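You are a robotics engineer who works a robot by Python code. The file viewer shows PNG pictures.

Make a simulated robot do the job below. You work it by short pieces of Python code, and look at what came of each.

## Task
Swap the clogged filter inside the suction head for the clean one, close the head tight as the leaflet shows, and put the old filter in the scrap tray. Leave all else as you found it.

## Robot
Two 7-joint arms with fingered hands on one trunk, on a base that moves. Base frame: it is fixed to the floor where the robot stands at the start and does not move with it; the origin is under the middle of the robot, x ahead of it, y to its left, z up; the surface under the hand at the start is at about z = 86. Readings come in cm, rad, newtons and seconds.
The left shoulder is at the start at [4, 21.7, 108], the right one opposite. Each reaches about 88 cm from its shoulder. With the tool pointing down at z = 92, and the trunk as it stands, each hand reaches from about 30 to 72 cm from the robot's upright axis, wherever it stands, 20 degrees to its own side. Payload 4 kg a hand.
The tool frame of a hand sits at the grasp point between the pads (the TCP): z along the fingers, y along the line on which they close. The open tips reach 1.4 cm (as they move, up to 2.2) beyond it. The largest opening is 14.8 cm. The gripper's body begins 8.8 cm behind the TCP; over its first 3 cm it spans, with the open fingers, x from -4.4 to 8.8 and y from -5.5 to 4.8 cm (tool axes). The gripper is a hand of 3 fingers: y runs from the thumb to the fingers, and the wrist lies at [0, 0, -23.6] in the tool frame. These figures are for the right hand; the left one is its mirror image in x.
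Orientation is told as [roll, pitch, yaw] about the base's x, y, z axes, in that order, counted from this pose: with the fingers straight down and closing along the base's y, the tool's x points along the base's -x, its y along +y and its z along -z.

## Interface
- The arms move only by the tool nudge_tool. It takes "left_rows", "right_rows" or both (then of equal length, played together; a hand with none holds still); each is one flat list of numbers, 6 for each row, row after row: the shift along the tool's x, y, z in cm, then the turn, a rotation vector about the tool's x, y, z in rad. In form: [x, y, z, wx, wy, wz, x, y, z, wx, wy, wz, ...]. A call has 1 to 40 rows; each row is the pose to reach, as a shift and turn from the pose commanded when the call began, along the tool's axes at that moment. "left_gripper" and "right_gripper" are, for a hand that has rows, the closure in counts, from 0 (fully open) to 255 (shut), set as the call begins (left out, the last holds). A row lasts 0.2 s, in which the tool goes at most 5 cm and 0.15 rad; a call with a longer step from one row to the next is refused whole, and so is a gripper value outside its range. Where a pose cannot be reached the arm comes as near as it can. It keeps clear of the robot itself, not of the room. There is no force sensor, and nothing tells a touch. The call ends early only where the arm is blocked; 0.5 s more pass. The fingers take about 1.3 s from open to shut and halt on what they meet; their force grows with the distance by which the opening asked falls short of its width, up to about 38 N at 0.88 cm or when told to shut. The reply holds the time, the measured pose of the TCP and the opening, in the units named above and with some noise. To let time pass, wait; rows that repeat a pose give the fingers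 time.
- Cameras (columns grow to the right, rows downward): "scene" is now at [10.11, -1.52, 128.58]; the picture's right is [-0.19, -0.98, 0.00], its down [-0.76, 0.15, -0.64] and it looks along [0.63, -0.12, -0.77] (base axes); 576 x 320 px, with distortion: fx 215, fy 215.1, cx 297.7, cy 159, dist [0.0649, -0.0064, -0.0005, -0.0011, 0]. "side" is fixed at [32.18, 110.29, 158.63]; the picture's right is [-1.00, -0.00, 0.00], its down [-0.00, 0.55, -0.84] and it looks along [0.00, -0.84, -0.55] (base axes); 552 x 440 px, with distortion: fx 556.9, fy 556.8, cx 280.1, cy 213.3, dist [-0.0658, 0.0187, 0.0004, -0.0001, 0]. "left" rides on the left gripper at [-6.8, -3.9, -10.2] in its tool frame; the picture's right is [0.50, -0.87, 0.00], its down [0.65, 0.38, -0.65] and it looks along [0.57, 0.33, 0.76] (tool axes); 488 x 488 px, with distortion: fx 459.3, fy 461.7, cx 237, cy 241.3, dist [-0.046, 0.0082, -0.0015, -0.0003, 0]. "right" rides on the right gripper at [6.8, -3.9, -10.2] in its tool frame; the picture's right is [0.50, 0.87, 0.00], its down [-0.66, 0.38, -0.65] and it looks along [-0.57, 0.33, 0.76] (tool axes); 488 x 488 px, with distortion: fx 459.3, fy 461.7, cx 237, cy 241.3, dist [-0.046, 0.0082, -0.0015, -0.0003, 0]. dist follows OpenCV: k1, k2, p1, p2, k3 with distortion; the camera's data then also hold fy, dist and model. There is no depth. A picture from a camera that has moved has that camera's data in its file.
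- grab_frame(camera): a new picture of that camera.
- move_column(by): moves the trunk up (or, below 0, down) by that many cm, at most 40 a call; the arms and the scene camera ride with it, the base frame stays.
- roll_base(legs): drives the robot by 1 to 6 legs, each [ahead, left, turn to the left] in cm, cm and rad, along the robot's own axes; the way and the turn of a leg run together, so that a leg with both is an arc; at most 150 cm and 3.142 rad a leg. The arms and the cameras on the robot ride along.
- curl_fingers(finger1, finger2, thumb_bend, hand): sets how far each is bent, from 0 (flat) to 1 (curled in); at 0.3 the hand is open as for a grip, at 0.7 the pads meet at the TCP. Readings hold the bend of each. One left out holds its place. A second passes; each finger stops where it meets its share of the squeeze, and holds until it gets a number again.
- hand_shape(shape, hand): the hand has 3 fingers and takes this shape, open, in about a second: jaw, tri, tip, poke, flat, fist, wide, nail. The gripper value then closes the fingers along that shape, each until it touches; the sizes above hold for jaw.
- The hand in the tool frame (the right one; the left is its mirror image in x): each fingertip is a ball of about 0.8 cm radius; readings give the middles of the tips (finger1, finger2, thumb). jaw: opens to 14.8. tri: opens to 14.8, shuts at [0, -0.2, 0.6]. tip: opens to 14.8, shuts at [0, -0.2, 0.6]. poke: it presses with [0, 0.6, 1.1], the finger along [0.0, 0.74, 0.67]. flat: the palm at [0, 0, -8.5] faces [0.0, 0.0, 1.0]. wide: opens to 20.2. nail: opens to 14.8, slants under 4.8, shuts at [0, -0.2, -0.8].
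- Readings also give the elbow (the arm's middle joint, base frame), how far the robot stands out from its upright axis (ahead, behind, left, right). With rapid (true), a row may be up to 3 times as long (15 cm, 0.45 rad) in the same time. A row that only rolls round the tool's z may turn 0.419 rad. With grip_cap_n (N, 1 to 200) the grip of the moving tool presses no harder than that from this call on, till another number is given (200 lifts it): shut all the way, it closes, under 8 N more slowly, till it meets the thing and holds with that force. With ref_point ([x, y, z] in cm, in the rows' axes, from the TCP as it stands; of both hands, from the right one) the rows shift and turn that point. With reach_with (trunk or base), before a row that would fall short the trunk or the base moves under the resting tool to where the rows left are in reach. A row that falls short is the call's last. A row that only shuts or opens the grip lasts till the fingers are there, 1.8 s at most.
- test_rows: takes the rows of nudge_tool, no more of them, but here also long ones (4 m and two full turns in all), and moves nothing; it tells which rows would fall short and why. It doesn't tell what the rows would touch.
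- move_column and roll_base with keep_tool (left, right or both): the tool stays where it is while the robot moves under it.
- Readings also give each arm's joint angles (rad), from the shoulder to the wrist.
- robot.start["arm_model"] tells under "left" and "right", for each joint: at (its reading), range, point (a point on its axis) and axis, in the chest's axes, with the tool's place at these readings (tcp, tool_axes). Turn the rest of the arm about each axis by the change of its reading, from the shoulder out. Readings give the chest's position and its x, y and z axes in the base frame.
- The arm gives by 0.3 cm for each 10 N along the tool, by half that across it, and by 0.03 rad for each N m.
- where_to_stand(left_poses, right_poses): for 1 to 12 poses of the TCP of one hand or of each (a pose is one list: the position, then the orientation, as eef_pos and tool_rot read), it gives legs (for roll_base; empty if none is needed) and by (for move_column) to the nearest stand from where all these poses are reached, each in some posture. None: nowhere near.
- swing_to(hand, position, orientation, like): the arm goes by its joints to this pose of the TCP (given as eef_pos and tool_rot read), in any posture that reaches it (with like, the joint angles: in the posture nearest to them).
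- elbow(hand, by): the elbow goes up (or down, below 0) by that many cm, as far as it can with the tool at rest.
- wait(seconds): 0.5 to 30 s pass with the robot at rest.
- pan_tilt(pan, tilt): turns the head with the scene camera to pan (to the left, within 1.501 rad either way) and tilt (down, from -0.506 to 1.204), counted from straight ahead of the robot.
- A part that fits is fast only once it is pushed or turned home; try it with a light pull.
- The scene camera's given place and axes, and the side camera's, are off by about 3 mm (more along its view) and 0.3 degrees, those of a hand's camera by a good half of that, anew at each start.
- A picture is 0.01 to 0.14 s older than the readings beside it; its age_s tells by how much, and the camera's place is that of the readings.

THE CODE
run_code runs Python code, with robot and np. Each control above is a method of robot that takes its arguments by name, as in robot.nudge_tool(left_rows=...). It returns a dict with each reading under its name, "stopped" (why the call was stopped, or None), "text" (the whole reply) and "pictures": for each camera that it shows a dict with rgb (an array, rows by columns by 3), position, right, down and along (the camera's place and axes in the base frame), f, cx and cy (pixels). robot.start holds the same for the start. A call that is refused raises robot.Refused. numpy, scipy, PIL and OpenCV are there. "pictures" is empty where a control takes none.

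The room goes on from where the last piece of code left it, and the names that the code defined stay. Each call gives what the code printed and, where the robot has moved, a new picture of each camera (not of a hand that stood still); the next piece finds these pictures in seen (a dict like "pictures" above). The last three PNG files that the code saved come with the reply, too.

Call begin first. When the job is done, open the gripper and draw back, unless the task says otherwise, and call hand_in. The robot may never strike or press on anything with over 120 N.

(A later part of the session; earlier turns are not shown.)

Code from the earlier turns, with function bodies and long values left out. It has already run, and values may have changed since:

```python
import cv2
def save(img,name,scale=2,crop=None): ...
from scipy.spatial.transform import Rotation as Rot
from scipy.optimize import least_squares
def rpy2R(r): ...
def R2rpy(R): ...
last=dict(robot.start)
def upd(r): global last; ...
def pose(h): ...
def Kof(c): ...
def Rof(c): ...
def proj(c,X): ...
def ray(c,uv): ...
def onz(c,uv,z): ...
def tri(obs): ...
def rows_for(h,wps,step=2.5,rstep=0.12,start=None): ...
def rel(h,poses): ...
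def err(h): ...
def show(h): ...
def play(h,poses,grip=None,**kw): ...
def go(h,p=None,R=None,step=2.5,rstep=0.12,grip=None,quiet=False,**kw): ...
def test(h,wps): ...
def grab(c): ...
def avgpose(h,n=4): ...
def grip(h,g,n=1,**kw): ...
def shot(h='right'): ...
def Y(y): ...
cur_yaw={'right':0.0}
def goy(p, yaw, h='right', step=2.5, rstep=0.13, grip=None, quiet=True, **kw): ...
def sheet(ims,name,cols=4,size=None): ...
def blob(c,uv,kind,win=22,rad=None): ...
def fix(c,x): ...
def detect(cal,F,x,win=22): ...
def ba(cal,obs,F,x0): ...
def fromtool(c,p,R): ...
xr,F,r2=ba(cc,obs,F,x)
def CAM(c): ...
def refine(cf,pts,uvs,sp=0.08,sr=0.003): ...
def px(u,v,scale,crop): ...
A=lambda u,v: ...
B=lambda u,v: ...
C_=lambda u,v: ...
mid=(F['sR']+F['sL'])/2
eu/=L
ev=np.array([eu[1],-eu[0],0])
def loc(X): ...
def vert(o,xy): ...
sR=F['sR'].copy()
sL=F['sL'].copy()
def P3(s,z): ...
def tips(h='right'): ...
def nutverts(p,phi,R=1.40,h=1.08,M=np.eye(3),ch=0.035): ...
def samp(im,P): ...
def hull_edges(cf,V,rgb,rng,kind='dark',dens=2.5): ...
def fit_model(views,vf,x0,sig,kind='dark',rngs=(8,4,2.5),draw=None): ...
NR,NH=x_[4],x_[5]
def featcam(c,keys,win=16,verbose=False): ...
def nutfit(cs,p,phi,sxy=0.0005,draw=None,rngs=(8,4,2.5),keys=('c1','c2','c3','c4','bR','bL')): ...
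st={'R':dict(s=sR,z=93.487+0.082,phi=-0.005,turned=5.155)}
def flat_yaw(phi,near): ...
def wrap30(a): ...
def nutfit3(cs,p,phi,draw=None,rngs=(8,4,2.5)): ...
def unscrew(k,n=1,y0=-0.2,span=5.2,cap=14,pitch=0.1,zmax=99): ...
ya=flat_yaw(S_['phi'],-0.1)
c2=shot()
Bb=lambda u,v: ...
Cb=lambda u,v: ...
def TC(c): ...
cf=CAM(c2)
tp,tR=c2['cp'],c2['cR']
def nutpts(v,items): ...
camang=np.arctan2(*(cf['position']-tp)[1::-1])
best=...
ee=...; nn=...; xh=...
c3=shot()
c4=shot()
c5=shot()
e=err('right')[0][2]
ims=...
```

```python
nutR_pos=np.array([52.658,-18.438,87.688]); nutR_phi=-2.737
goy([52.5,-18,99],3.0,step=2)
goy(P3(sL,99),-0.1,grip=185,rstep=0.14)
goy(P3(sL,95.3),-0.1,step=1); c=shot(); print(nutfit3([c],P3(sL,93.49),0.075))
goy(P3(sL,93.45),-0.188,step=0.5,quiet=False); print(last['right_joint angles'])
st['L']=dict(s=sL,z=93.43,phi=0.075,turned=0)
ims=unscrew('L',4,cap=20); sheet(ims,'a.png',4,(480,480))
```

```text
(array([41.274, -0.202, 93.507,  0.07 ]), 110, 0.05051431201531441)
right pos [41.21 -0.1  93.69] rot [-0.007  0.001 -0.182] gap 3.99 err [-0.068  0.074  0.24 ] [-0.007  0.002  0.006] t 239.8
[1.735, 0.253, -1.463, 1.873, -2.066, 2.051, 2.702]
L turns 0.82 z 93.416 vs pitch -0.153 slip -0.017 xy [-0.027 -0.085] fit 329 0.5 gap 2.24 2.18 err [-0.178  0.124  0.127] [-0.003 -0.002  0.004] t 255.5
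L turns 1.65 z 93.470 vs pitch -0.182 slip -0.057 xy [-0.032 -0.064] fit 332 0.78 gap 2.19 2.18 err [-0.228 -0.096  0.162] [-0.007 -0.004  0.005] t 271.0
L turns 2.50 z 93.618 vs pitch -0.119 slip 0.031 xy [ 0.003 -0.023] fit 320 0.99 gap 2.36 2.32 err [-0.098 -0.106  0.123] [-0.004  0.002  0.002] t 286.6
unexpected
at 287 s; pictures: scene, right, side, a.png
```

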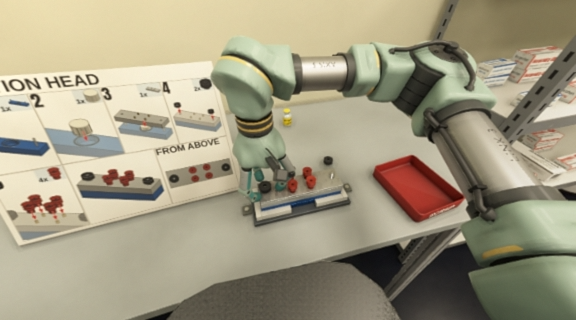

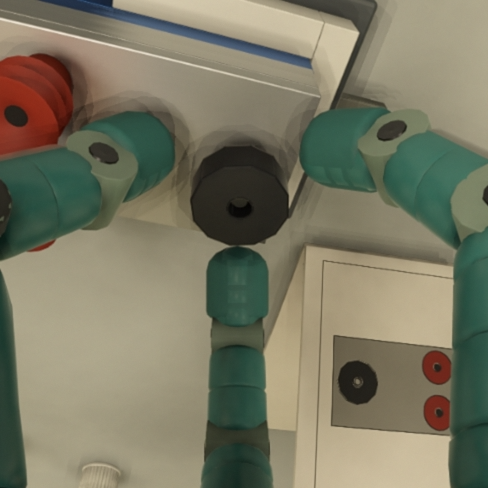

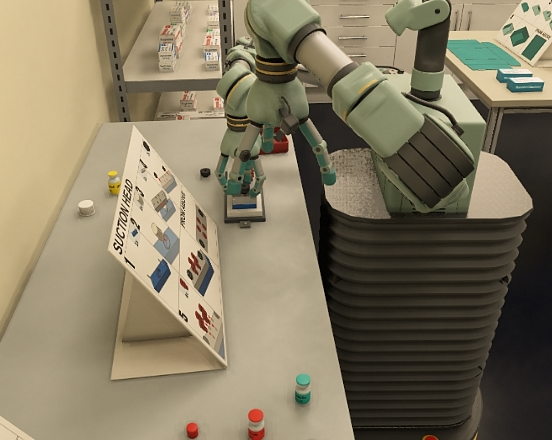

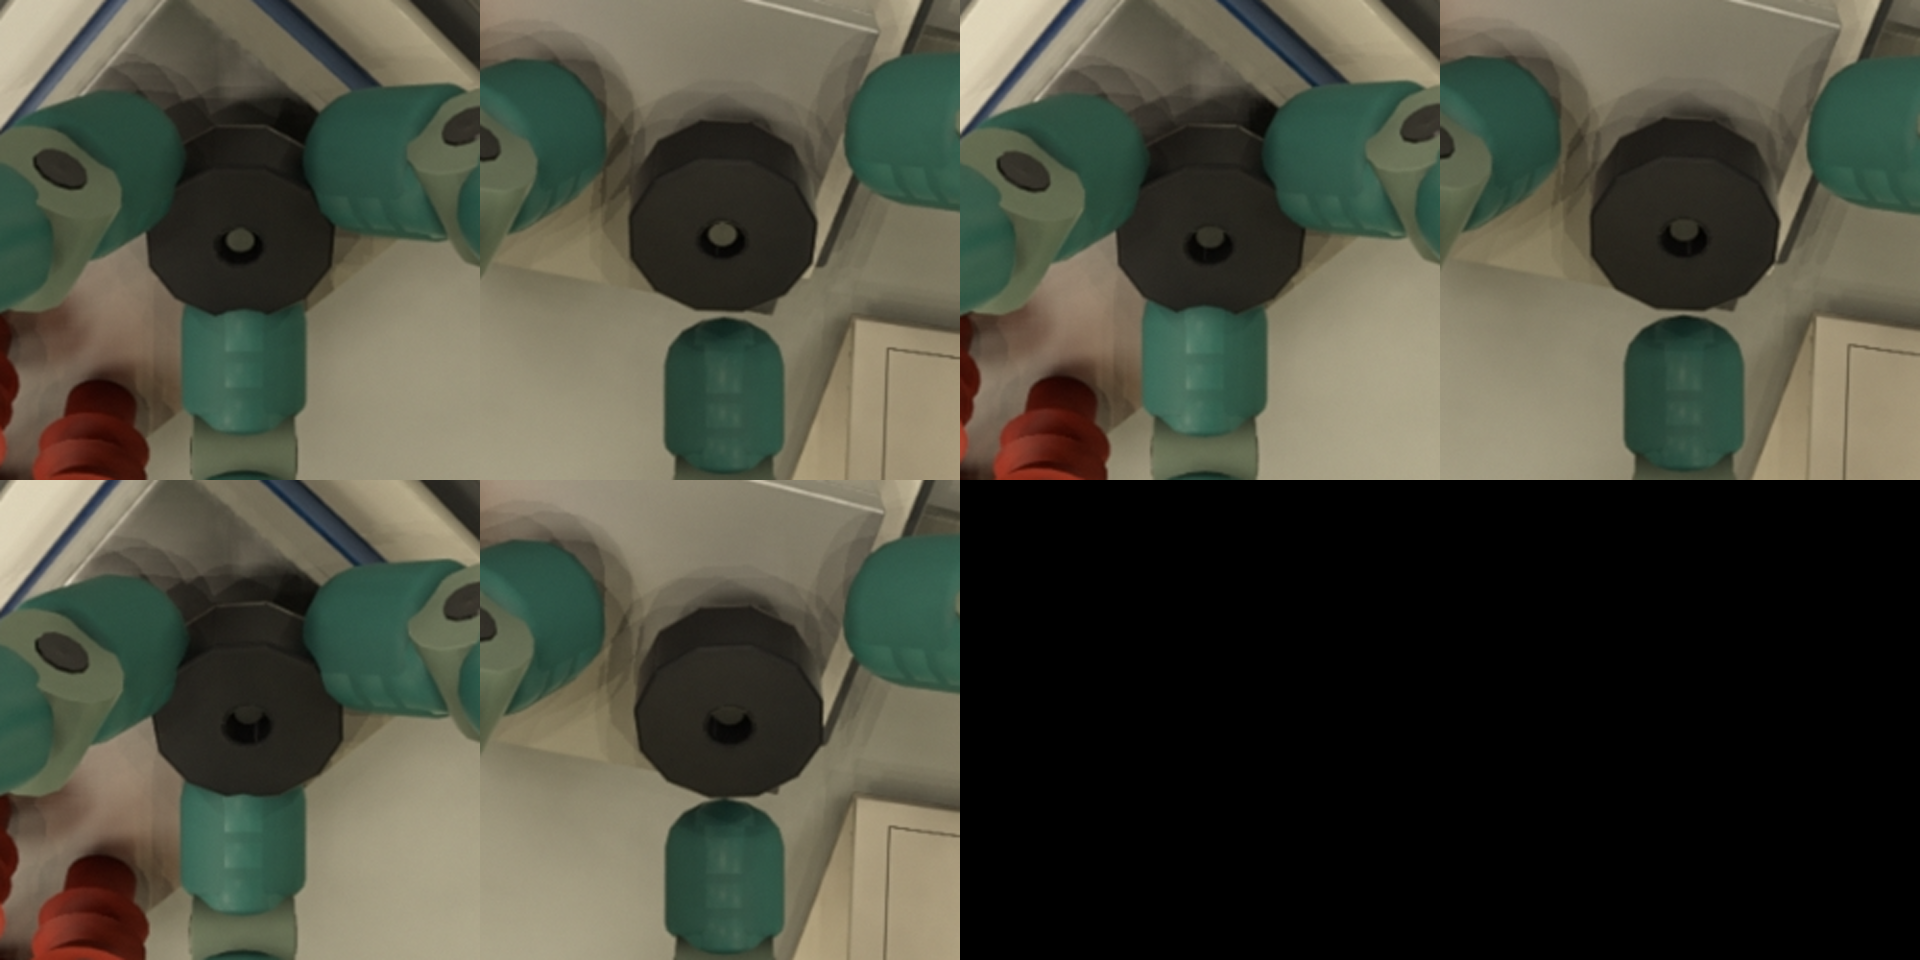

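```python
ims=unscrew('L',1,cap=20); ims+=unscrew('L',1,cap=20); sheet(ims,'a.png',4,(480,480)); print(st['L'])
```

```text
L turns 3.33 z 93.721 vs pitch -0.099 slip 0.058 xy [-0.114  0.021] fit 331 0.57 gap 2.25 2.32 err [-0.058  0.034  0.106] [-0.004 -0.001  0.001] t 302.1
L turns 4.16 z 93.779 vs pitch -0.124 slip 0.018 xy [ 0.032 -0.021] fit 330 0.49 gap 2.11 2.03 err [-0.288  0.274  0.243] [-0.    -0.005  0.009] t 317.5
{'s': array([41.278, -0.174, 93.358]), 'z': np.float64(93.784039034896), 'phi': np.float64(0.044198498841497125), 'turned': np.float64(26.149137278756438)}
at 317 s; pictures: scene, side, a.png
```

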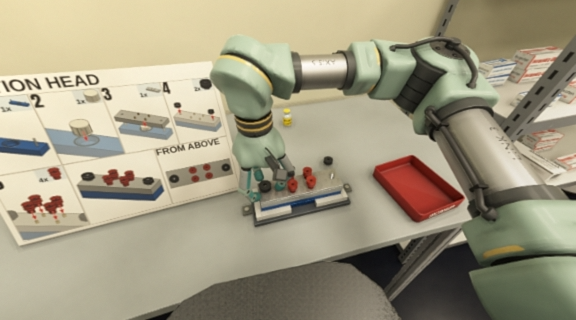

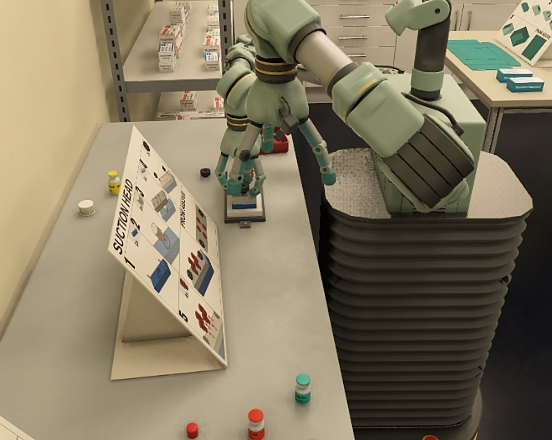

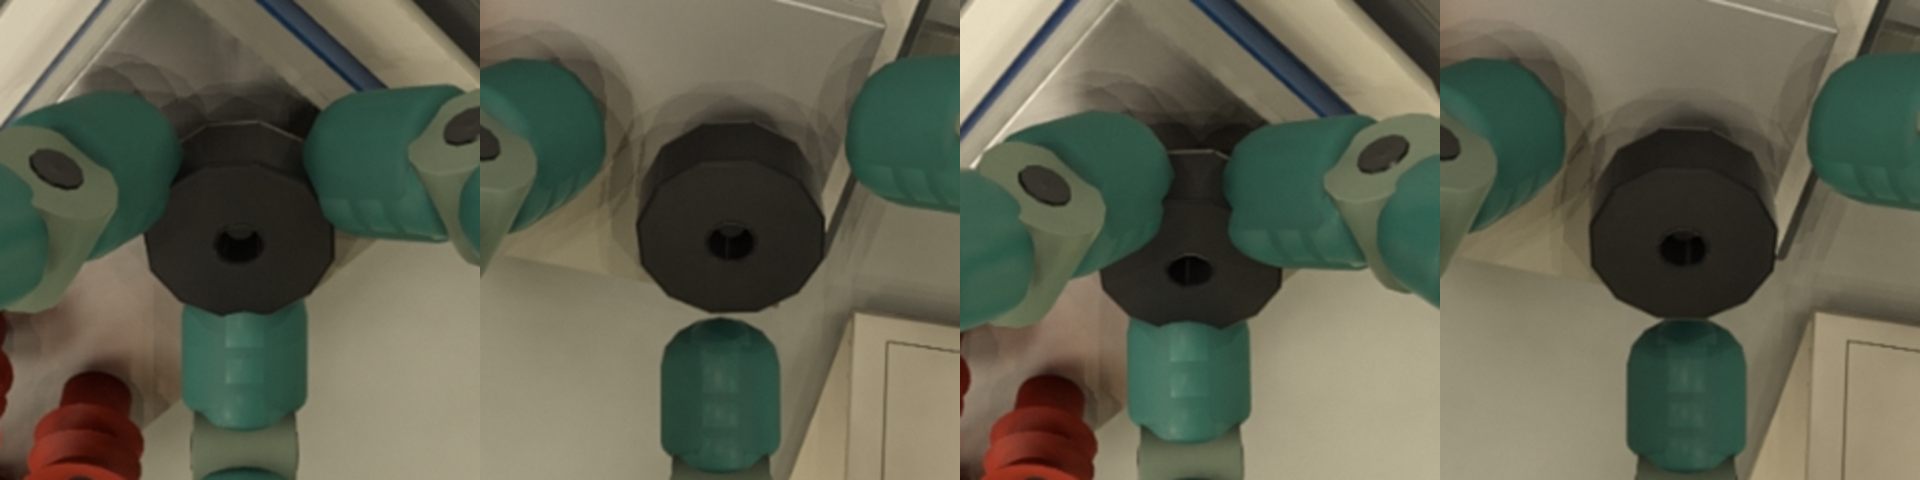

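```python
def inhand_nut(c,x0,draw=None,rngs=(6,3,2),sig=(.05,.05,.05,.1,.02,.02)):
    # x0: offset from TCP (base axes), phi, tilt x, tilt y
    cf=CAM(c); tp=c['cp']
    x,nn,ee=fit_model([cf],lambda v:nutverts(tp+v[:3],v[3],NR,NH,Rot.from_rotvec([v[4],v[5],0]).as_matrix()),x0,sig,draw=draw,rngs=rngs)
    return x,nn,ee
def crop_diff(a,b,box=(195,140,285,250)):
    A_=cv2.cvtColor(a['rgb'],cv2.COLOR_RGB2GRAY)[box[1]:box[3],box[0]:box[2]]; B_=cv2.cvtColor(b['rgb'],cv2.COLOR_RGB2GRAY)
    m=cv2.matchTemplate(B_[box[1]-30:box[3]+30,box[0]-30:box[2]+30],A_,cv2.TM_CCOEFF_NORMED); j,i=np.unravel_index(m.argmax(),m.shape); return i-30,j-30,round(float(m.max()),2)
ya=flat_yaw(st['L']['phi'],-0.1)
goy(P3(sL,93.68),ya); grip('right',200,2,grip_cap_n=200); grip('right',213,3); ims=[shot()]; print(tips().ravel(),last['right_finger_gap'])
for k in range(1,10):
    goy(P3(sL,93.68+0.25*k),ya+0.1*k,step=0.15,quiet=False); ims.append(shot()); d=crop_diff(ims[0],ims[-1]); print(d,tips().ravel())
    if abs(d[1])>3 or abs(d[0])>5 or d[2]<0.6: break
sheet([c['rgb'][80:330,110:360] for c in ims],'a.png',4,(480,480))
```

```text
[ 1.5   0.86  0.49 -1.68  0.96  0.41  0.   -1.78  0.38] 2.97
right pos [41.09 -0.18 94.08] rot [-0.003 -0.007 -0.118] gap 2.96 err [-0.188 -0.006  0.15 ] [-0.004 -0.007 -0.   ] t 321.8
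(np.int64(-2), np.int64(1), 0.97) [ 1.42  0.97  0.24 -1.68  0.96  0.41  0.   -1.78  0.38]
right pos [41.06 -0.23 94.32] rot [-0.005 -0.005 -0.016] gap 2.96 err [-0.218 -0.056  0.14 ] [-0.005 -0.005  0.002] t 322.7
(np.int64(-2), np.int64(1), 0.96) [ 1.52  0.87  0.29 -1.68  0.96  0.41  0.   -1.78  0.38]
right pos [41.08 -0.13 94.52] rot [-0.005 -0.001  0.083] gap 2.96 err [-0.198  0.044  0.09 ] [-0.005 -0.001  0.001] t 323.5
(np.int64(-1), np.int64(0), 0.95) [ 1.53  0.95  0.44 -1.68  0.96  0.41  0.   -1.78  0.38]
right pos [41.11 -0.17 94.85] rot [-0.001 -0.004  0.185] gap 2.96 err [-0.168  0.004  0.17 ] [-0.    -0.004  0.003] t 324.3
(np.int64(-1), np.int64(0), 0.9) [ 1.53  0.95  0.44 -1.68  0.96  0.41  0.   -1.78  0.38]
right pos [41.15 -0.18 95.01] rot [-0.002 -0.001  0.28 ] gap 2.95 err [-0.128 -0.006  0.08 ] [-0.002 -0.002 -0.002] t 325.0
(np.int64(-2), np.int64(0), 0.86) [ 1.53  0.95  0.44 -1.68  0.96  0.41  0.   -1.78  0.38]
right pos [41.16 -0.27 95.2 ] rot [-0.001  0.001  0.384] gap 2.95 err [-0.118 -0.096  0.02 ] [-0.001  0.001  0.002] t 326.0
(np.int64(-2), np.int64(1), 0.83) [ 1.53  0.95  0.44 -1.68  0.96  0.41  0.   -1.78  0.38]
right pos [41.08 -0.06 95.4 ] rot [-0.002 -0.005  0.484] gap 2.96 err [-0.198  0.114 -0.03 ] [ 0.001 -0.005  0.002] t 327.1
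(np.int64(-2), np.int64(1), 0.87) [ 1.53  0.95  0.44 -1.56  0.88  0.4   0.   -1.78  0.38]
right pos [41.13 -0.18 95.72] rot [-0.001 -0.002  0.585] gap 2.96 err [-0.148 -0.006  0.04 ] [ 0.    -0.002  0.003] t 328.0
(np.int64(-2), np.int64(1), 0.86) [ 1.53  0.95  0.44 -1.56  0.88  0.4   0.   -1.78  0.38]
right pos [41.05 -0.12 96.08] rot [-0.003  0.003  0.683] gap 2.96 err [-0.228  0.054  0.15 ] [-0.004  0.     0.001] t 328.9
(np.int64(-2), np.int64(1), 0.81) [ 1.53  0.95  0.44 -1.56  0.88  0.4   0.   -1.78  0.38]
at 329 s; pictures: scene, right, side, a.png
```

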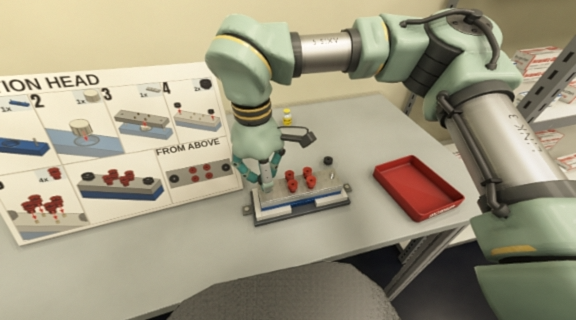

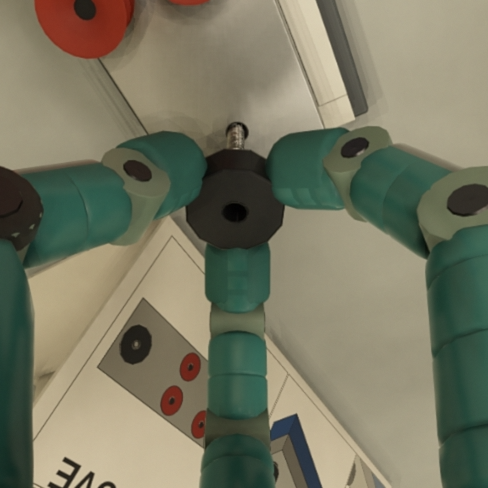

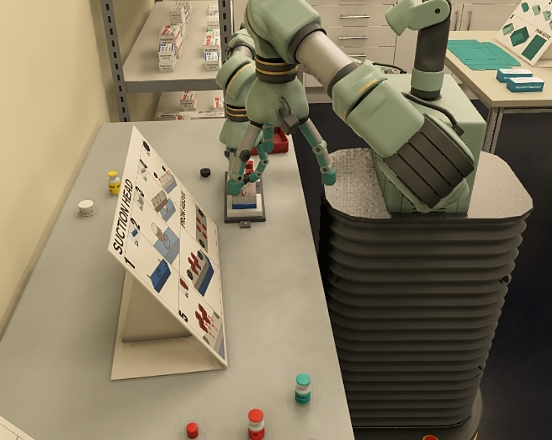

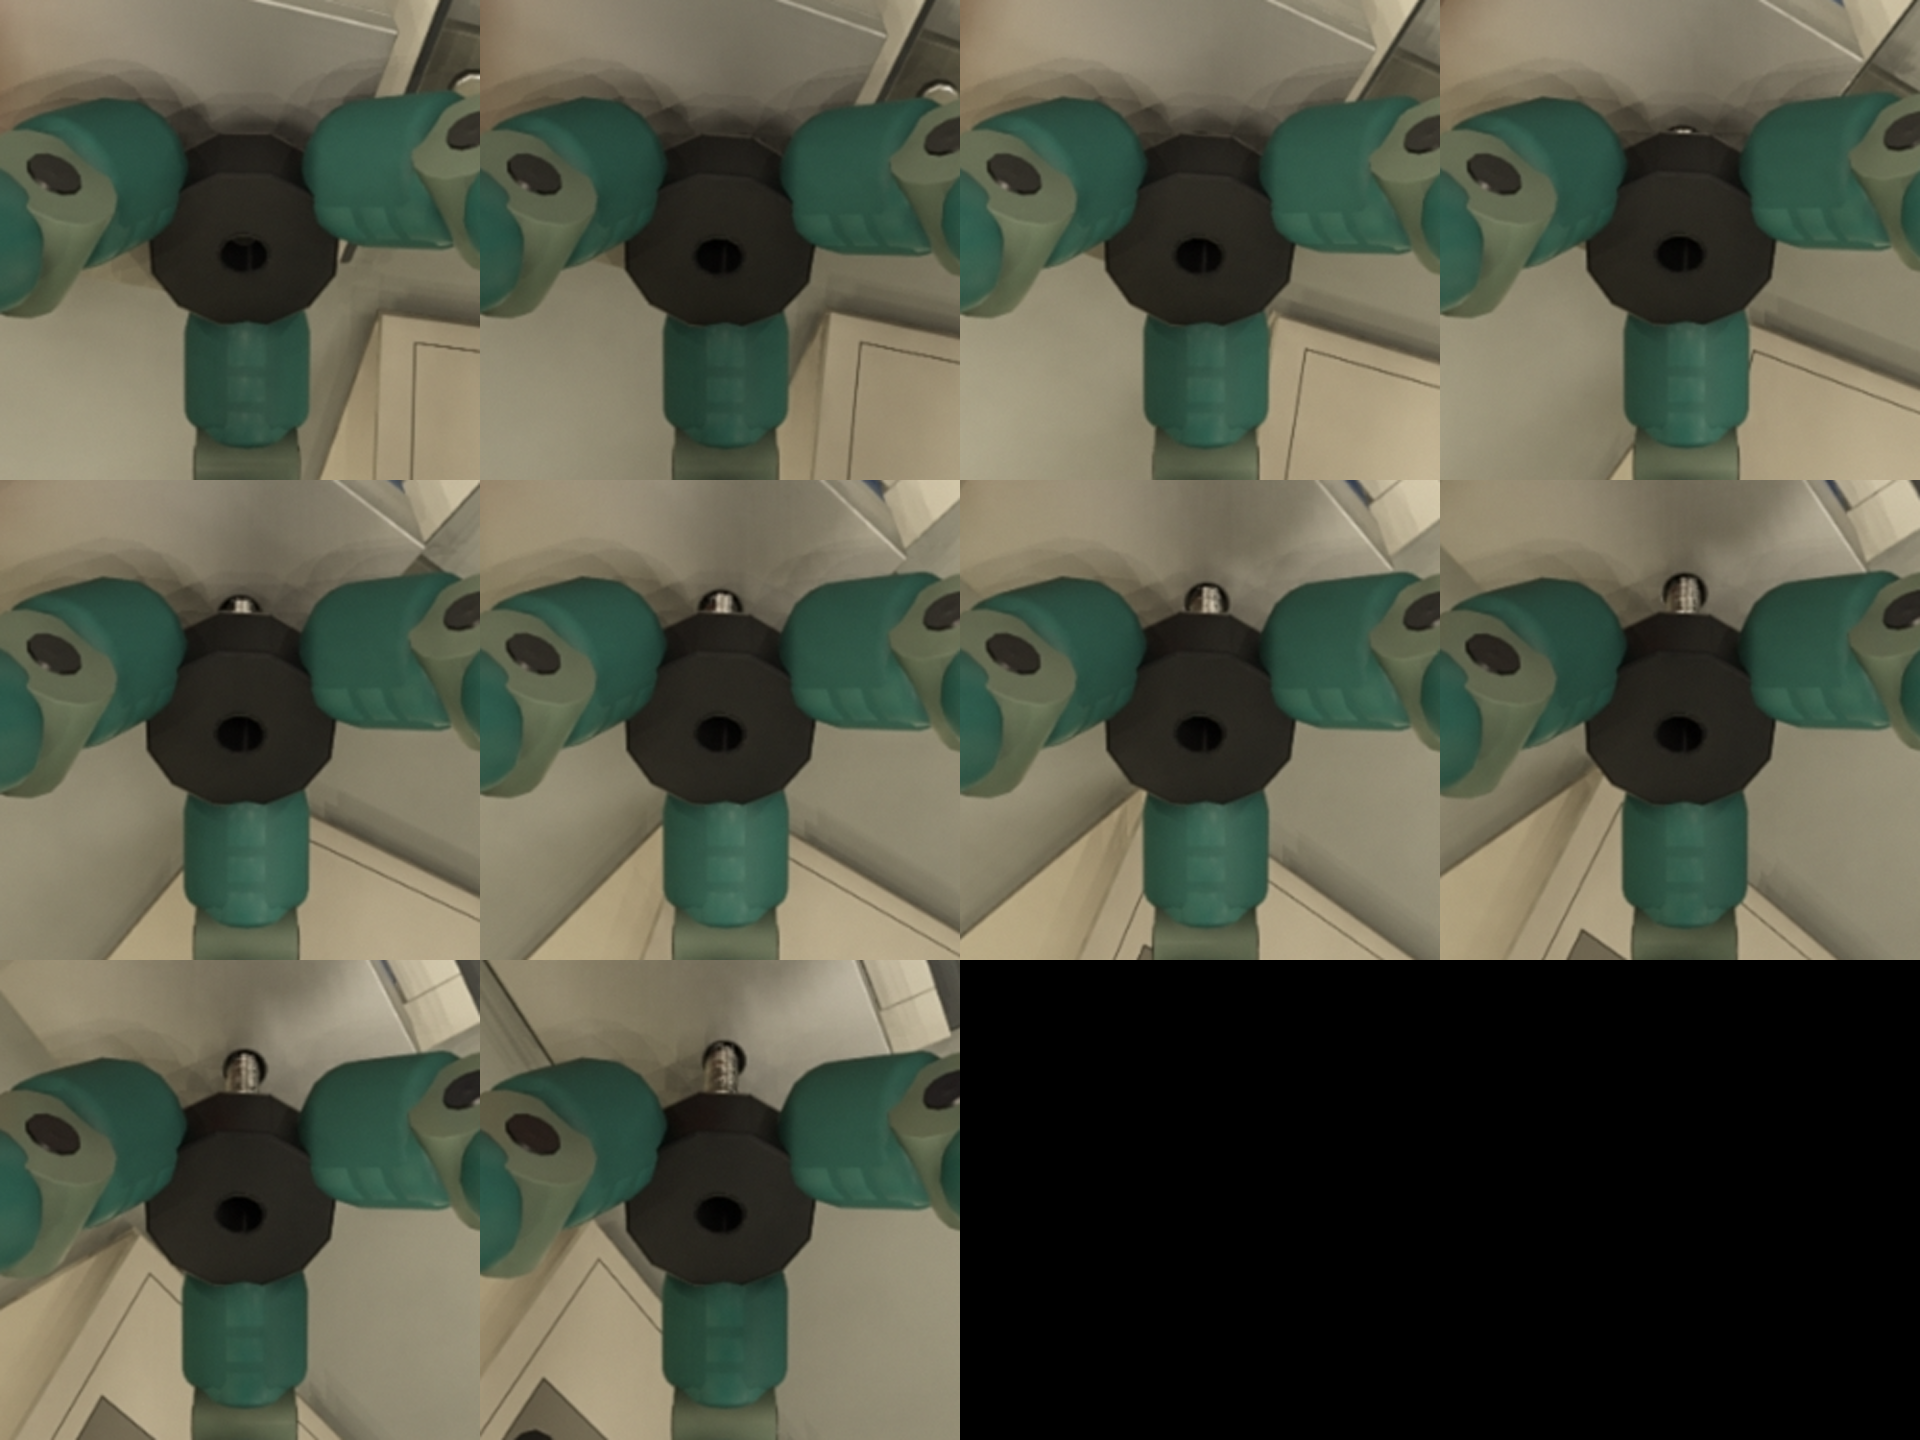

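```python
yb=cur_yaw['right']
goy(P3(sL,98),yb,step=0.7)
goy([52.5,-8.5,98],yb,step=1.0); c=shot(); print(crop_diff(ims[-1],c))
x,nn,ee=inhand_nut(c,[0,0,0.1,st['L']['phi']+0.9,0,0],draw='b.png'); print(x,nn,ee)
goy([52.5,-8.5,88.5],yb,step=1.0,quiet=False); ims=[shot()]
for z in (87.9,87.7,87.55,87.4):
    goy([52.5,-8.5,z],yb,step=0.2,quiet=False); ims.append(shot()); print(crop_diff(ims[0],ims[-1]))
sheet([c['rgb'][80:330,110:360] for c in ims],'a.png',4,(480,480))
```

```text
(np.int64(0), np.int64(0), 0.93)
[ 0.062 -0.067  0.246  0.899  0.009  0.007] 58 0.01939343189289531
right pos [52.37 -8.49 88.55] rot [-0.006  0.     0.684] gap 2.96 err [-0.13  0.01  0.05] [-0.005 -0.004  0.002] t 335.7
right pos [52.25 -8.47 88.13] rot [-0.007 -0.002  0.683] gap 2.96 err [-0.25  0.03  0.23] [-0.004 -0.006  0.001] t 336.6
(np.int64(0), np.int64(0), 0.98)
right pos [52.18 -8.42 87.97] rot [-0.007 -0.002  0.683] gap 2.96 err [-0.32  0.08  0.27] [-0.004 -0.006  0.001] t 337.0
(np.int64(0), np.int64(0), 0.98)
right pos [52.41 -8.41 87.67] rot [-0.007 -0.002  0.683] gap 2.96 err [-0.09  0.09  0.12] [-0.004 -0.006  0.001] t 337.6
(np.int64(0), np.int64(0), 0.98)
right pos [52.23 -8.43 87.51] rot [-0.007 -0.002  0.683] gap 2.97 err [-0.27  0.07  0.11] [-0.004 -0.006  0.001] t 338.1
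(np.int64(0), np.int64(0), 0.98)
at 338 s; pictures: scene, right, side, b.png, a.png
```

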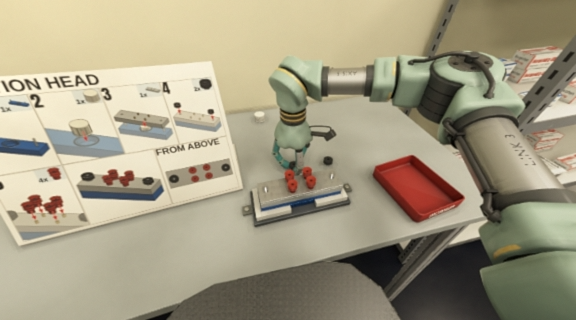

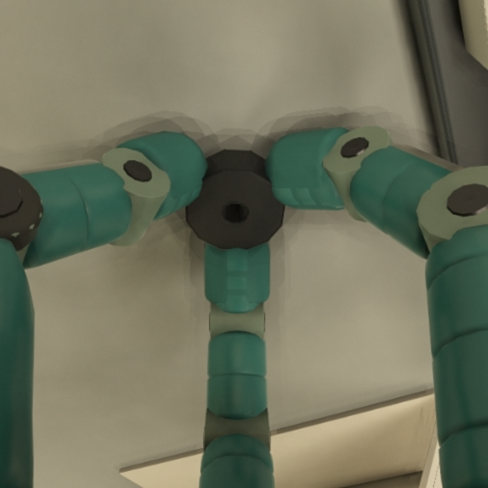

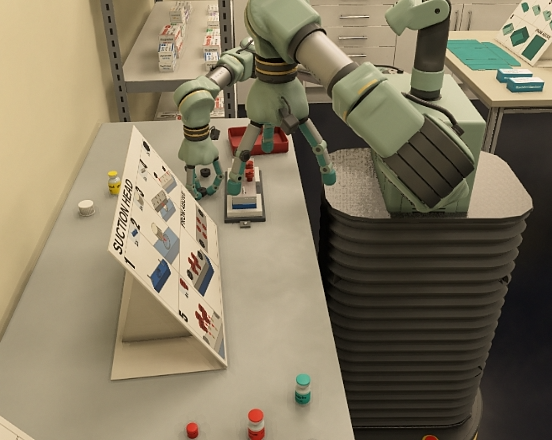

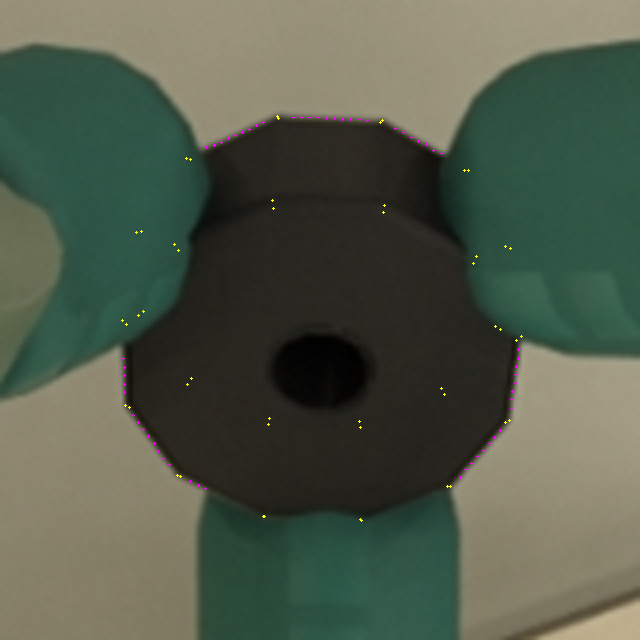

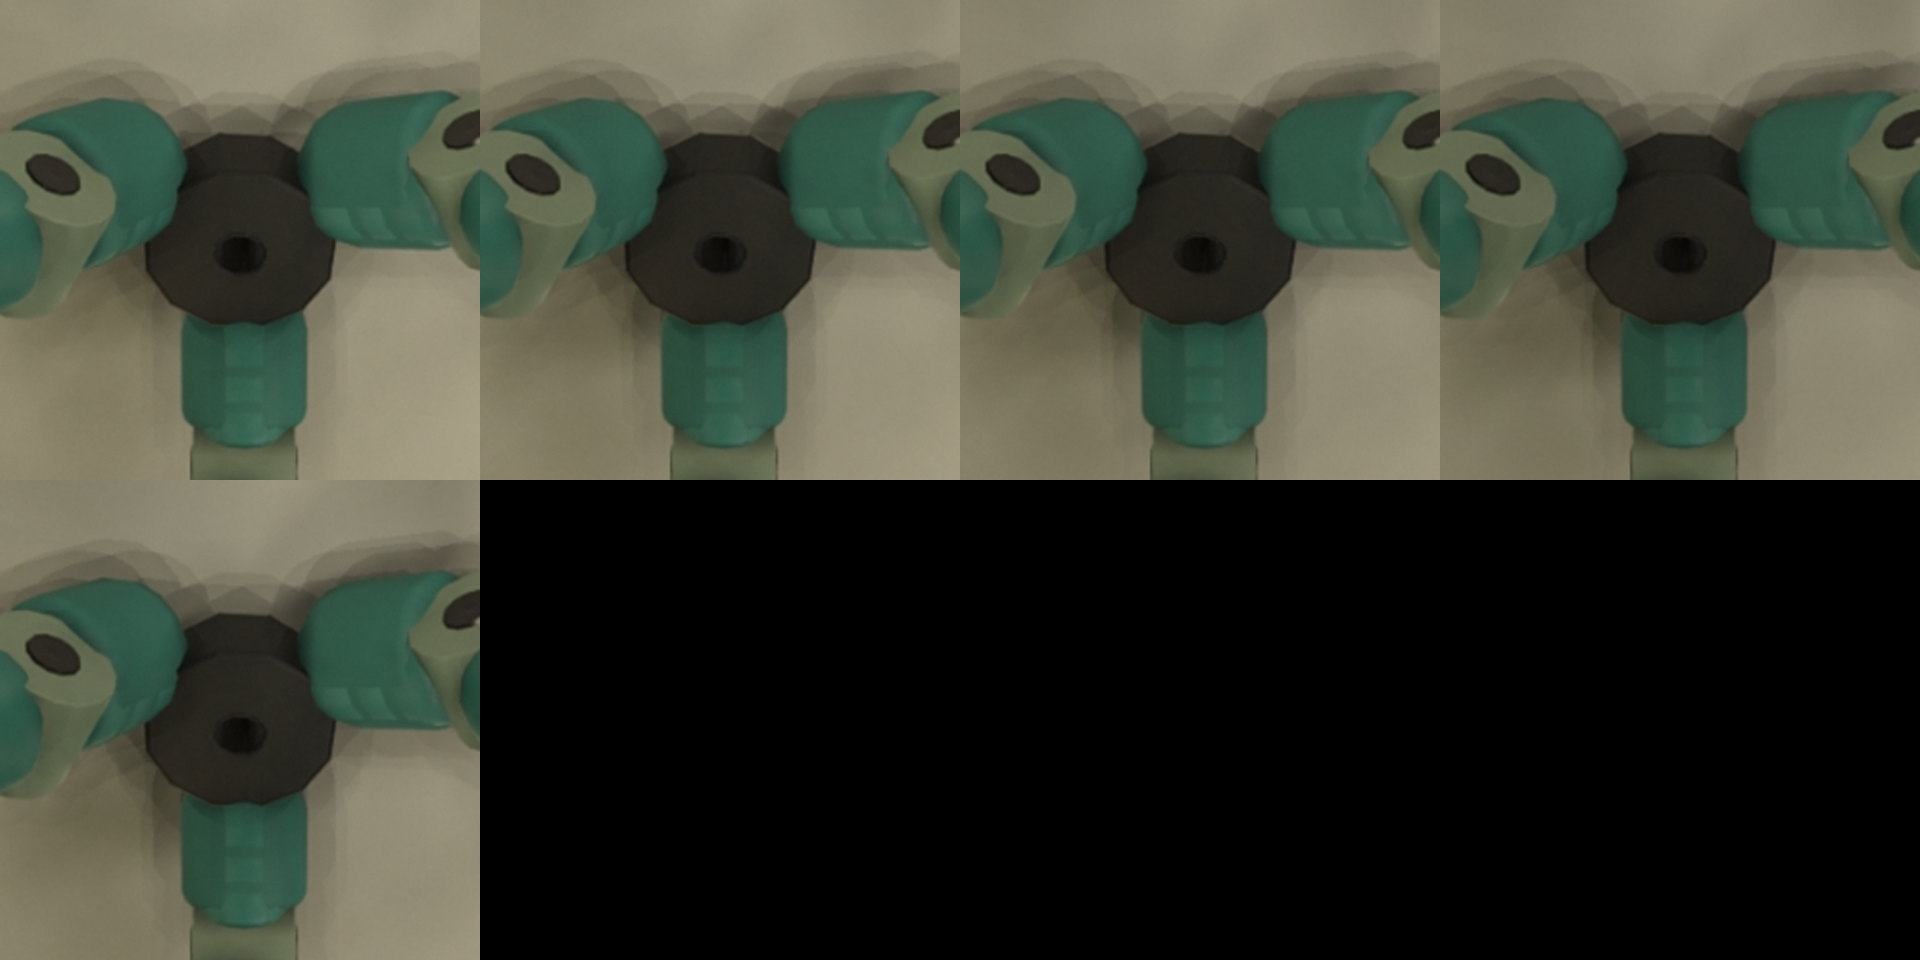

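```python
goy([52.5,-8.5,87.32],yb,step=0.2,quiet=False)
grip('right',180,3); goy([52.5,-8.5,91],yb,step=0.8); v=[shot()]
goy([52.5,-8.5,98],yb,step=1.5); 
x,nn,ee=nutfit3(v,[52.56,-8.57,87.69],0.9); print(x,nn,ee); nutL_pos=x[:3].copy(); nutL_phi=x[3]
grip('right',60,3)
views=[]
for p,y in [(P3(sL,98),0.0),(P3(sL,98),2.1),(P3(sL,98),4.2),(P3(sR,98),4.2),(P3(sR,98),2.1),(P3(sR,98),0.0)]:
    goy(p,y); views.append(shot())
sheet([c['rgb'][0:250,110:360] for c in views],'a.png',3,(640,640))
```

```text
right pos [52.28 -8.42 87.5 ] rot [-0.007 -0.002  0.683] gap 2.97 err [-0.22  0.08  0.18] [-0.004 -0.006  0.001] t 338.5
[52.597 -8.56  87.731  0.894] 101 0.04889777530418119
at 365 s; pictures: scene, right, side, a.png
```

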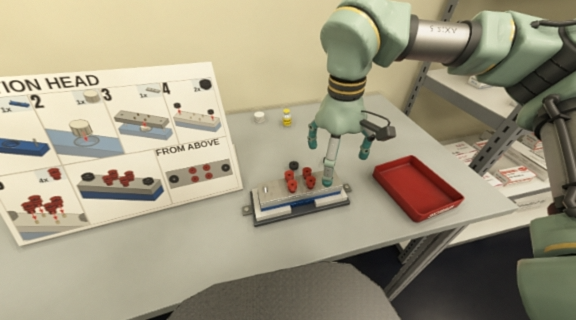

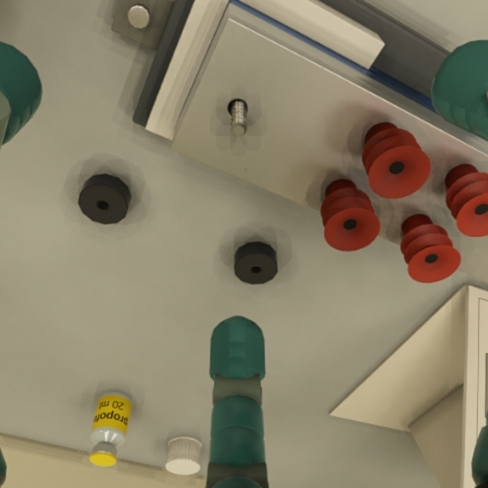

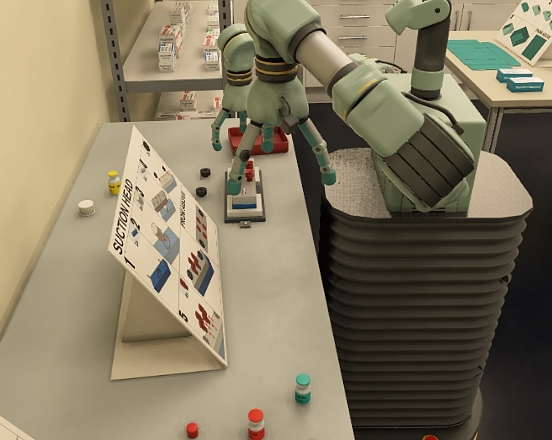

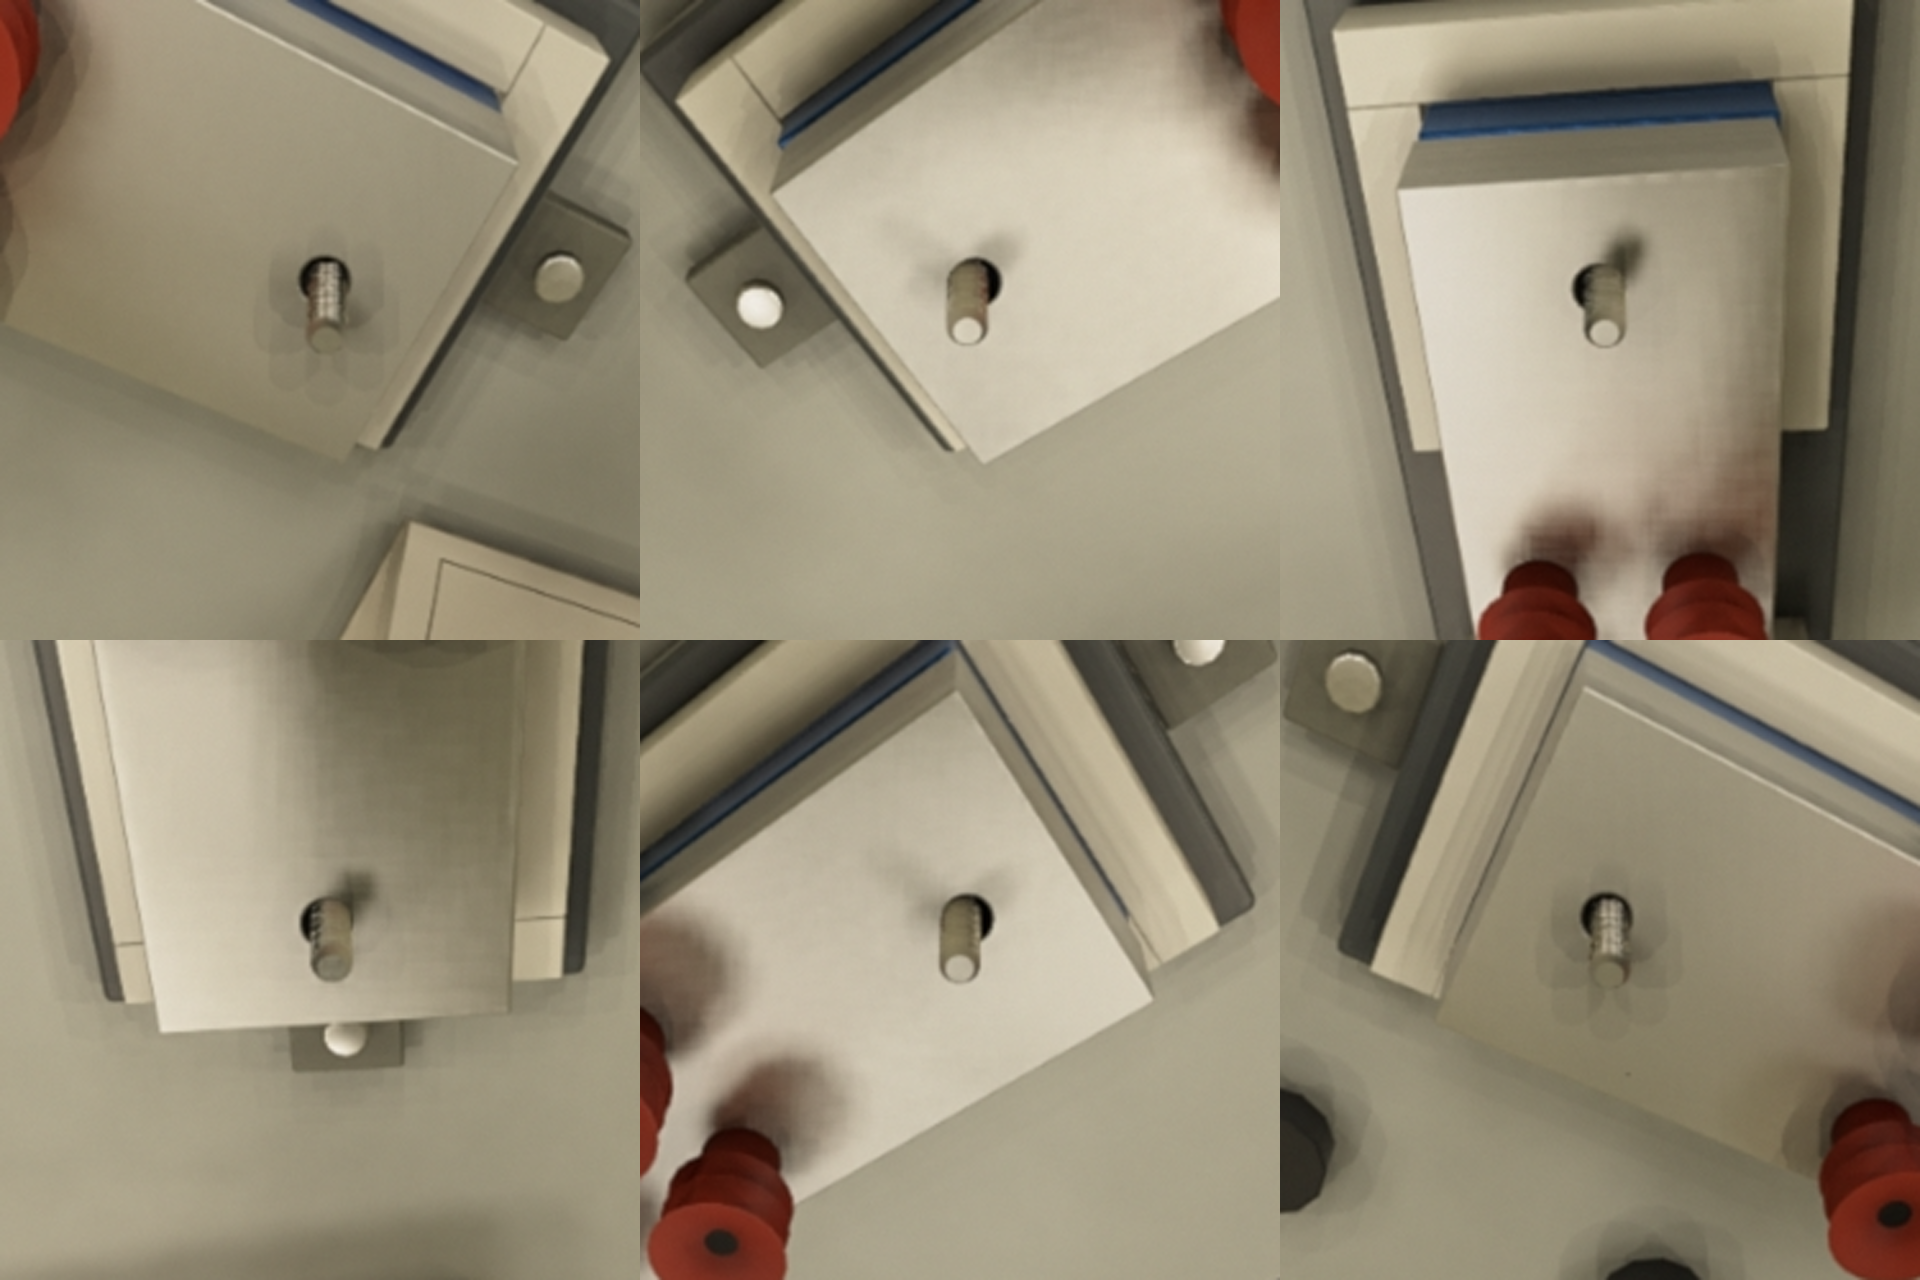

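```python
ang=np.arctan2(-eu[0],eu[1]); yp=ang+1.5*np.pi
pc=mid+np.array([-0.07,-0.03,0]); gp=pc+1.13*ev
goy(P3(gp,99),yp,grip=75); c0=shot(); print(tips(),last['right_joint angles'])
goy(P3(gp,94),yp,step=1); c1_=shot()
goy(P3(gp,91.35),yp,step=0.6,quiet=False); c2_=shot()
sheet([c['rgb'] for c in (c1_,c2_)],'a.png',2,(976,976))
```

```text
[[ 5.25  2.98  0.61]
 [-5.14  3.    0.6 ]
 [ 0.03 -6.09  0.58]] [2.084, 0.443, -1.765, 1.888, -1.676, 1.773, -2.391]
right pos [42.8  -7.81 91.48] rot [ 0.001 -0.004 -1.497] gap 10.31 err [-0.109  0.078  0.13 ] [-0.004 -0.001  0.   ] t 377.1
at 377 s; pictures: scene, right, side, a.png
```

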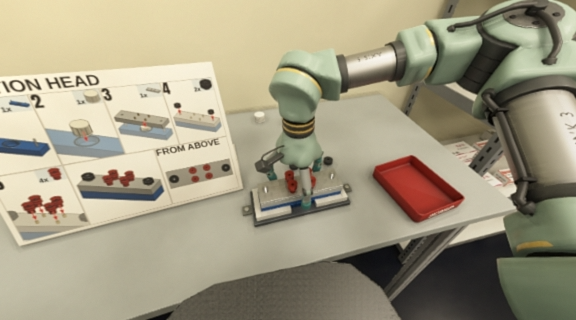

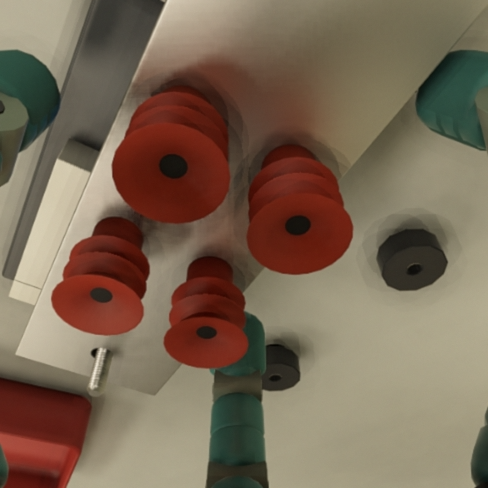

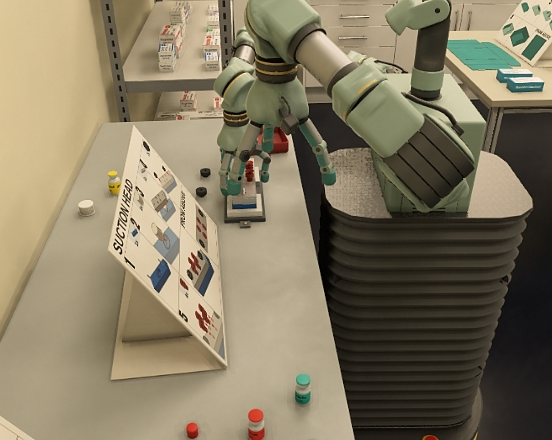

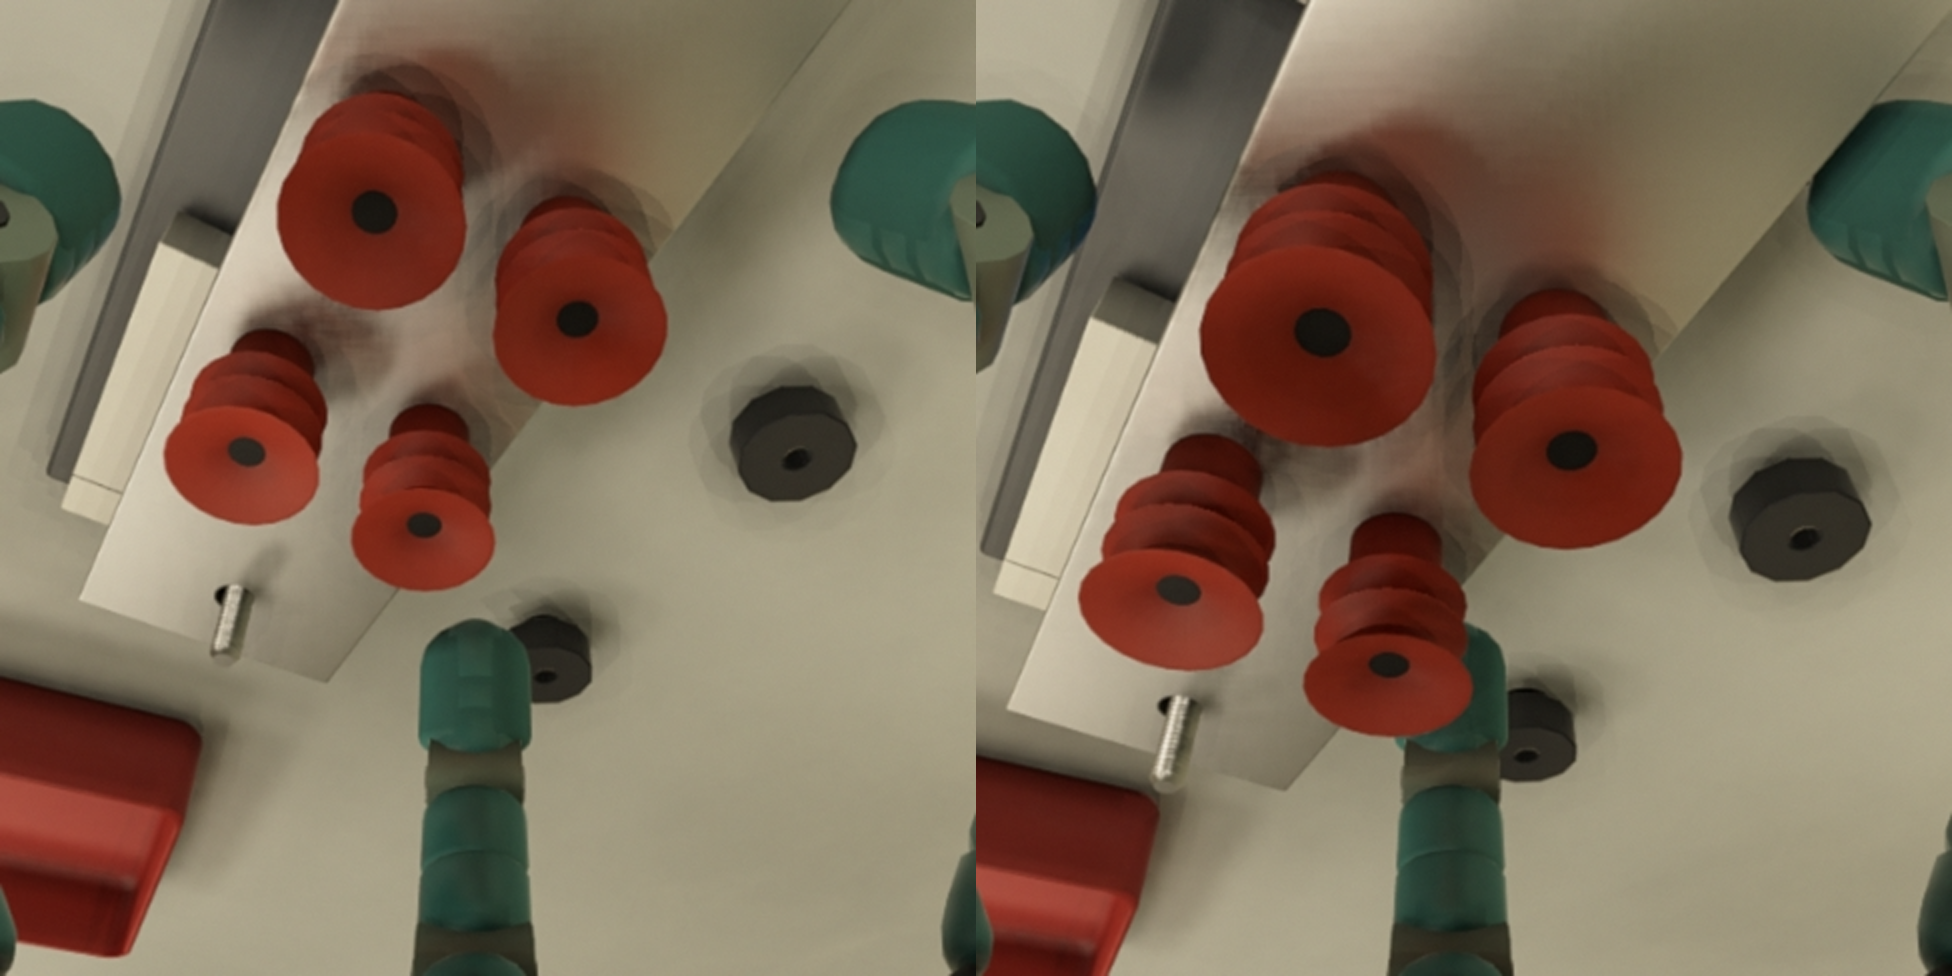

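```python
CK=('c1','c2','c3','c4')
def cups_uv(c,guess):
    out=[]
    for k,uv in zip(CK,guess):
        rad={'c1':13,'c2':11,'c3':9,'c4':8}[k]
        out.append(blob(c,uv,'cup',int(rad*2.6),rad))
    return np.array(out)
g_=proj(CAM(c2_),np.array([F[k] for k in CK])); u0=cups_uv(c2_,g_); print(g_,u0)
ims=[]
for g in (110,118,126,134):
    grip('right',g,3); c=shot(); ims.append(c); print(g,last['right_finger_gap'],tips().ravel(),err('right')[0],(cups_uv(c,u0)-u0).ravel())
sheet([c['rgb'] for c in ims],'a.png',2,(800,800))
```

```text
[[179.407 163.374]
 [304.169 223.133]
 [105.906 293.405]
 [211.25  331.405]] [[172.784 165.87 ]
 [297.318 224.822]
 [100.658 294.732]
 [205.903 332.079]]
110 8.45 [ 4.35  2.53  0.68 -4.4   2.56  0.63 -0.03 -4.99  0.64] [-0.339 -0.022  0.09 ] [ 3.42  -2.593  3.267 -2.01   2.232 -1.787  2.169 -1.522]
118 8.04 [ 4.19  2.4   0.55 -4.2   2.41  0.65 -0.03 -4.81  0.56] [-0.289 -0.012  0.07 ] [ 1.122 -3.327  1.471 -2.527  0.23  -2.013  0.579 -1.666]
126 6.67 [ 2.82  2.17  0.38 -2.74  2.16  0.39 -0.01 -4.52  0.64] [-0.129  0.028  0.07 ] [-0.455 -1.847  0.502 -0.984 -1.194 -0.492 -0.424 -0.1  ]
134 6.99 [ 2.79  2.27  0.42 -2.9   2.29  0.37  0.02 -4.69  0.56] [-0.129  0.028  0.11 ] [-0.209 -2.788  0.464 -2.006 -0.87  -1.475 -0.316 -1.086]
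at 383 s; pictures: scene, right, side, a.png
```

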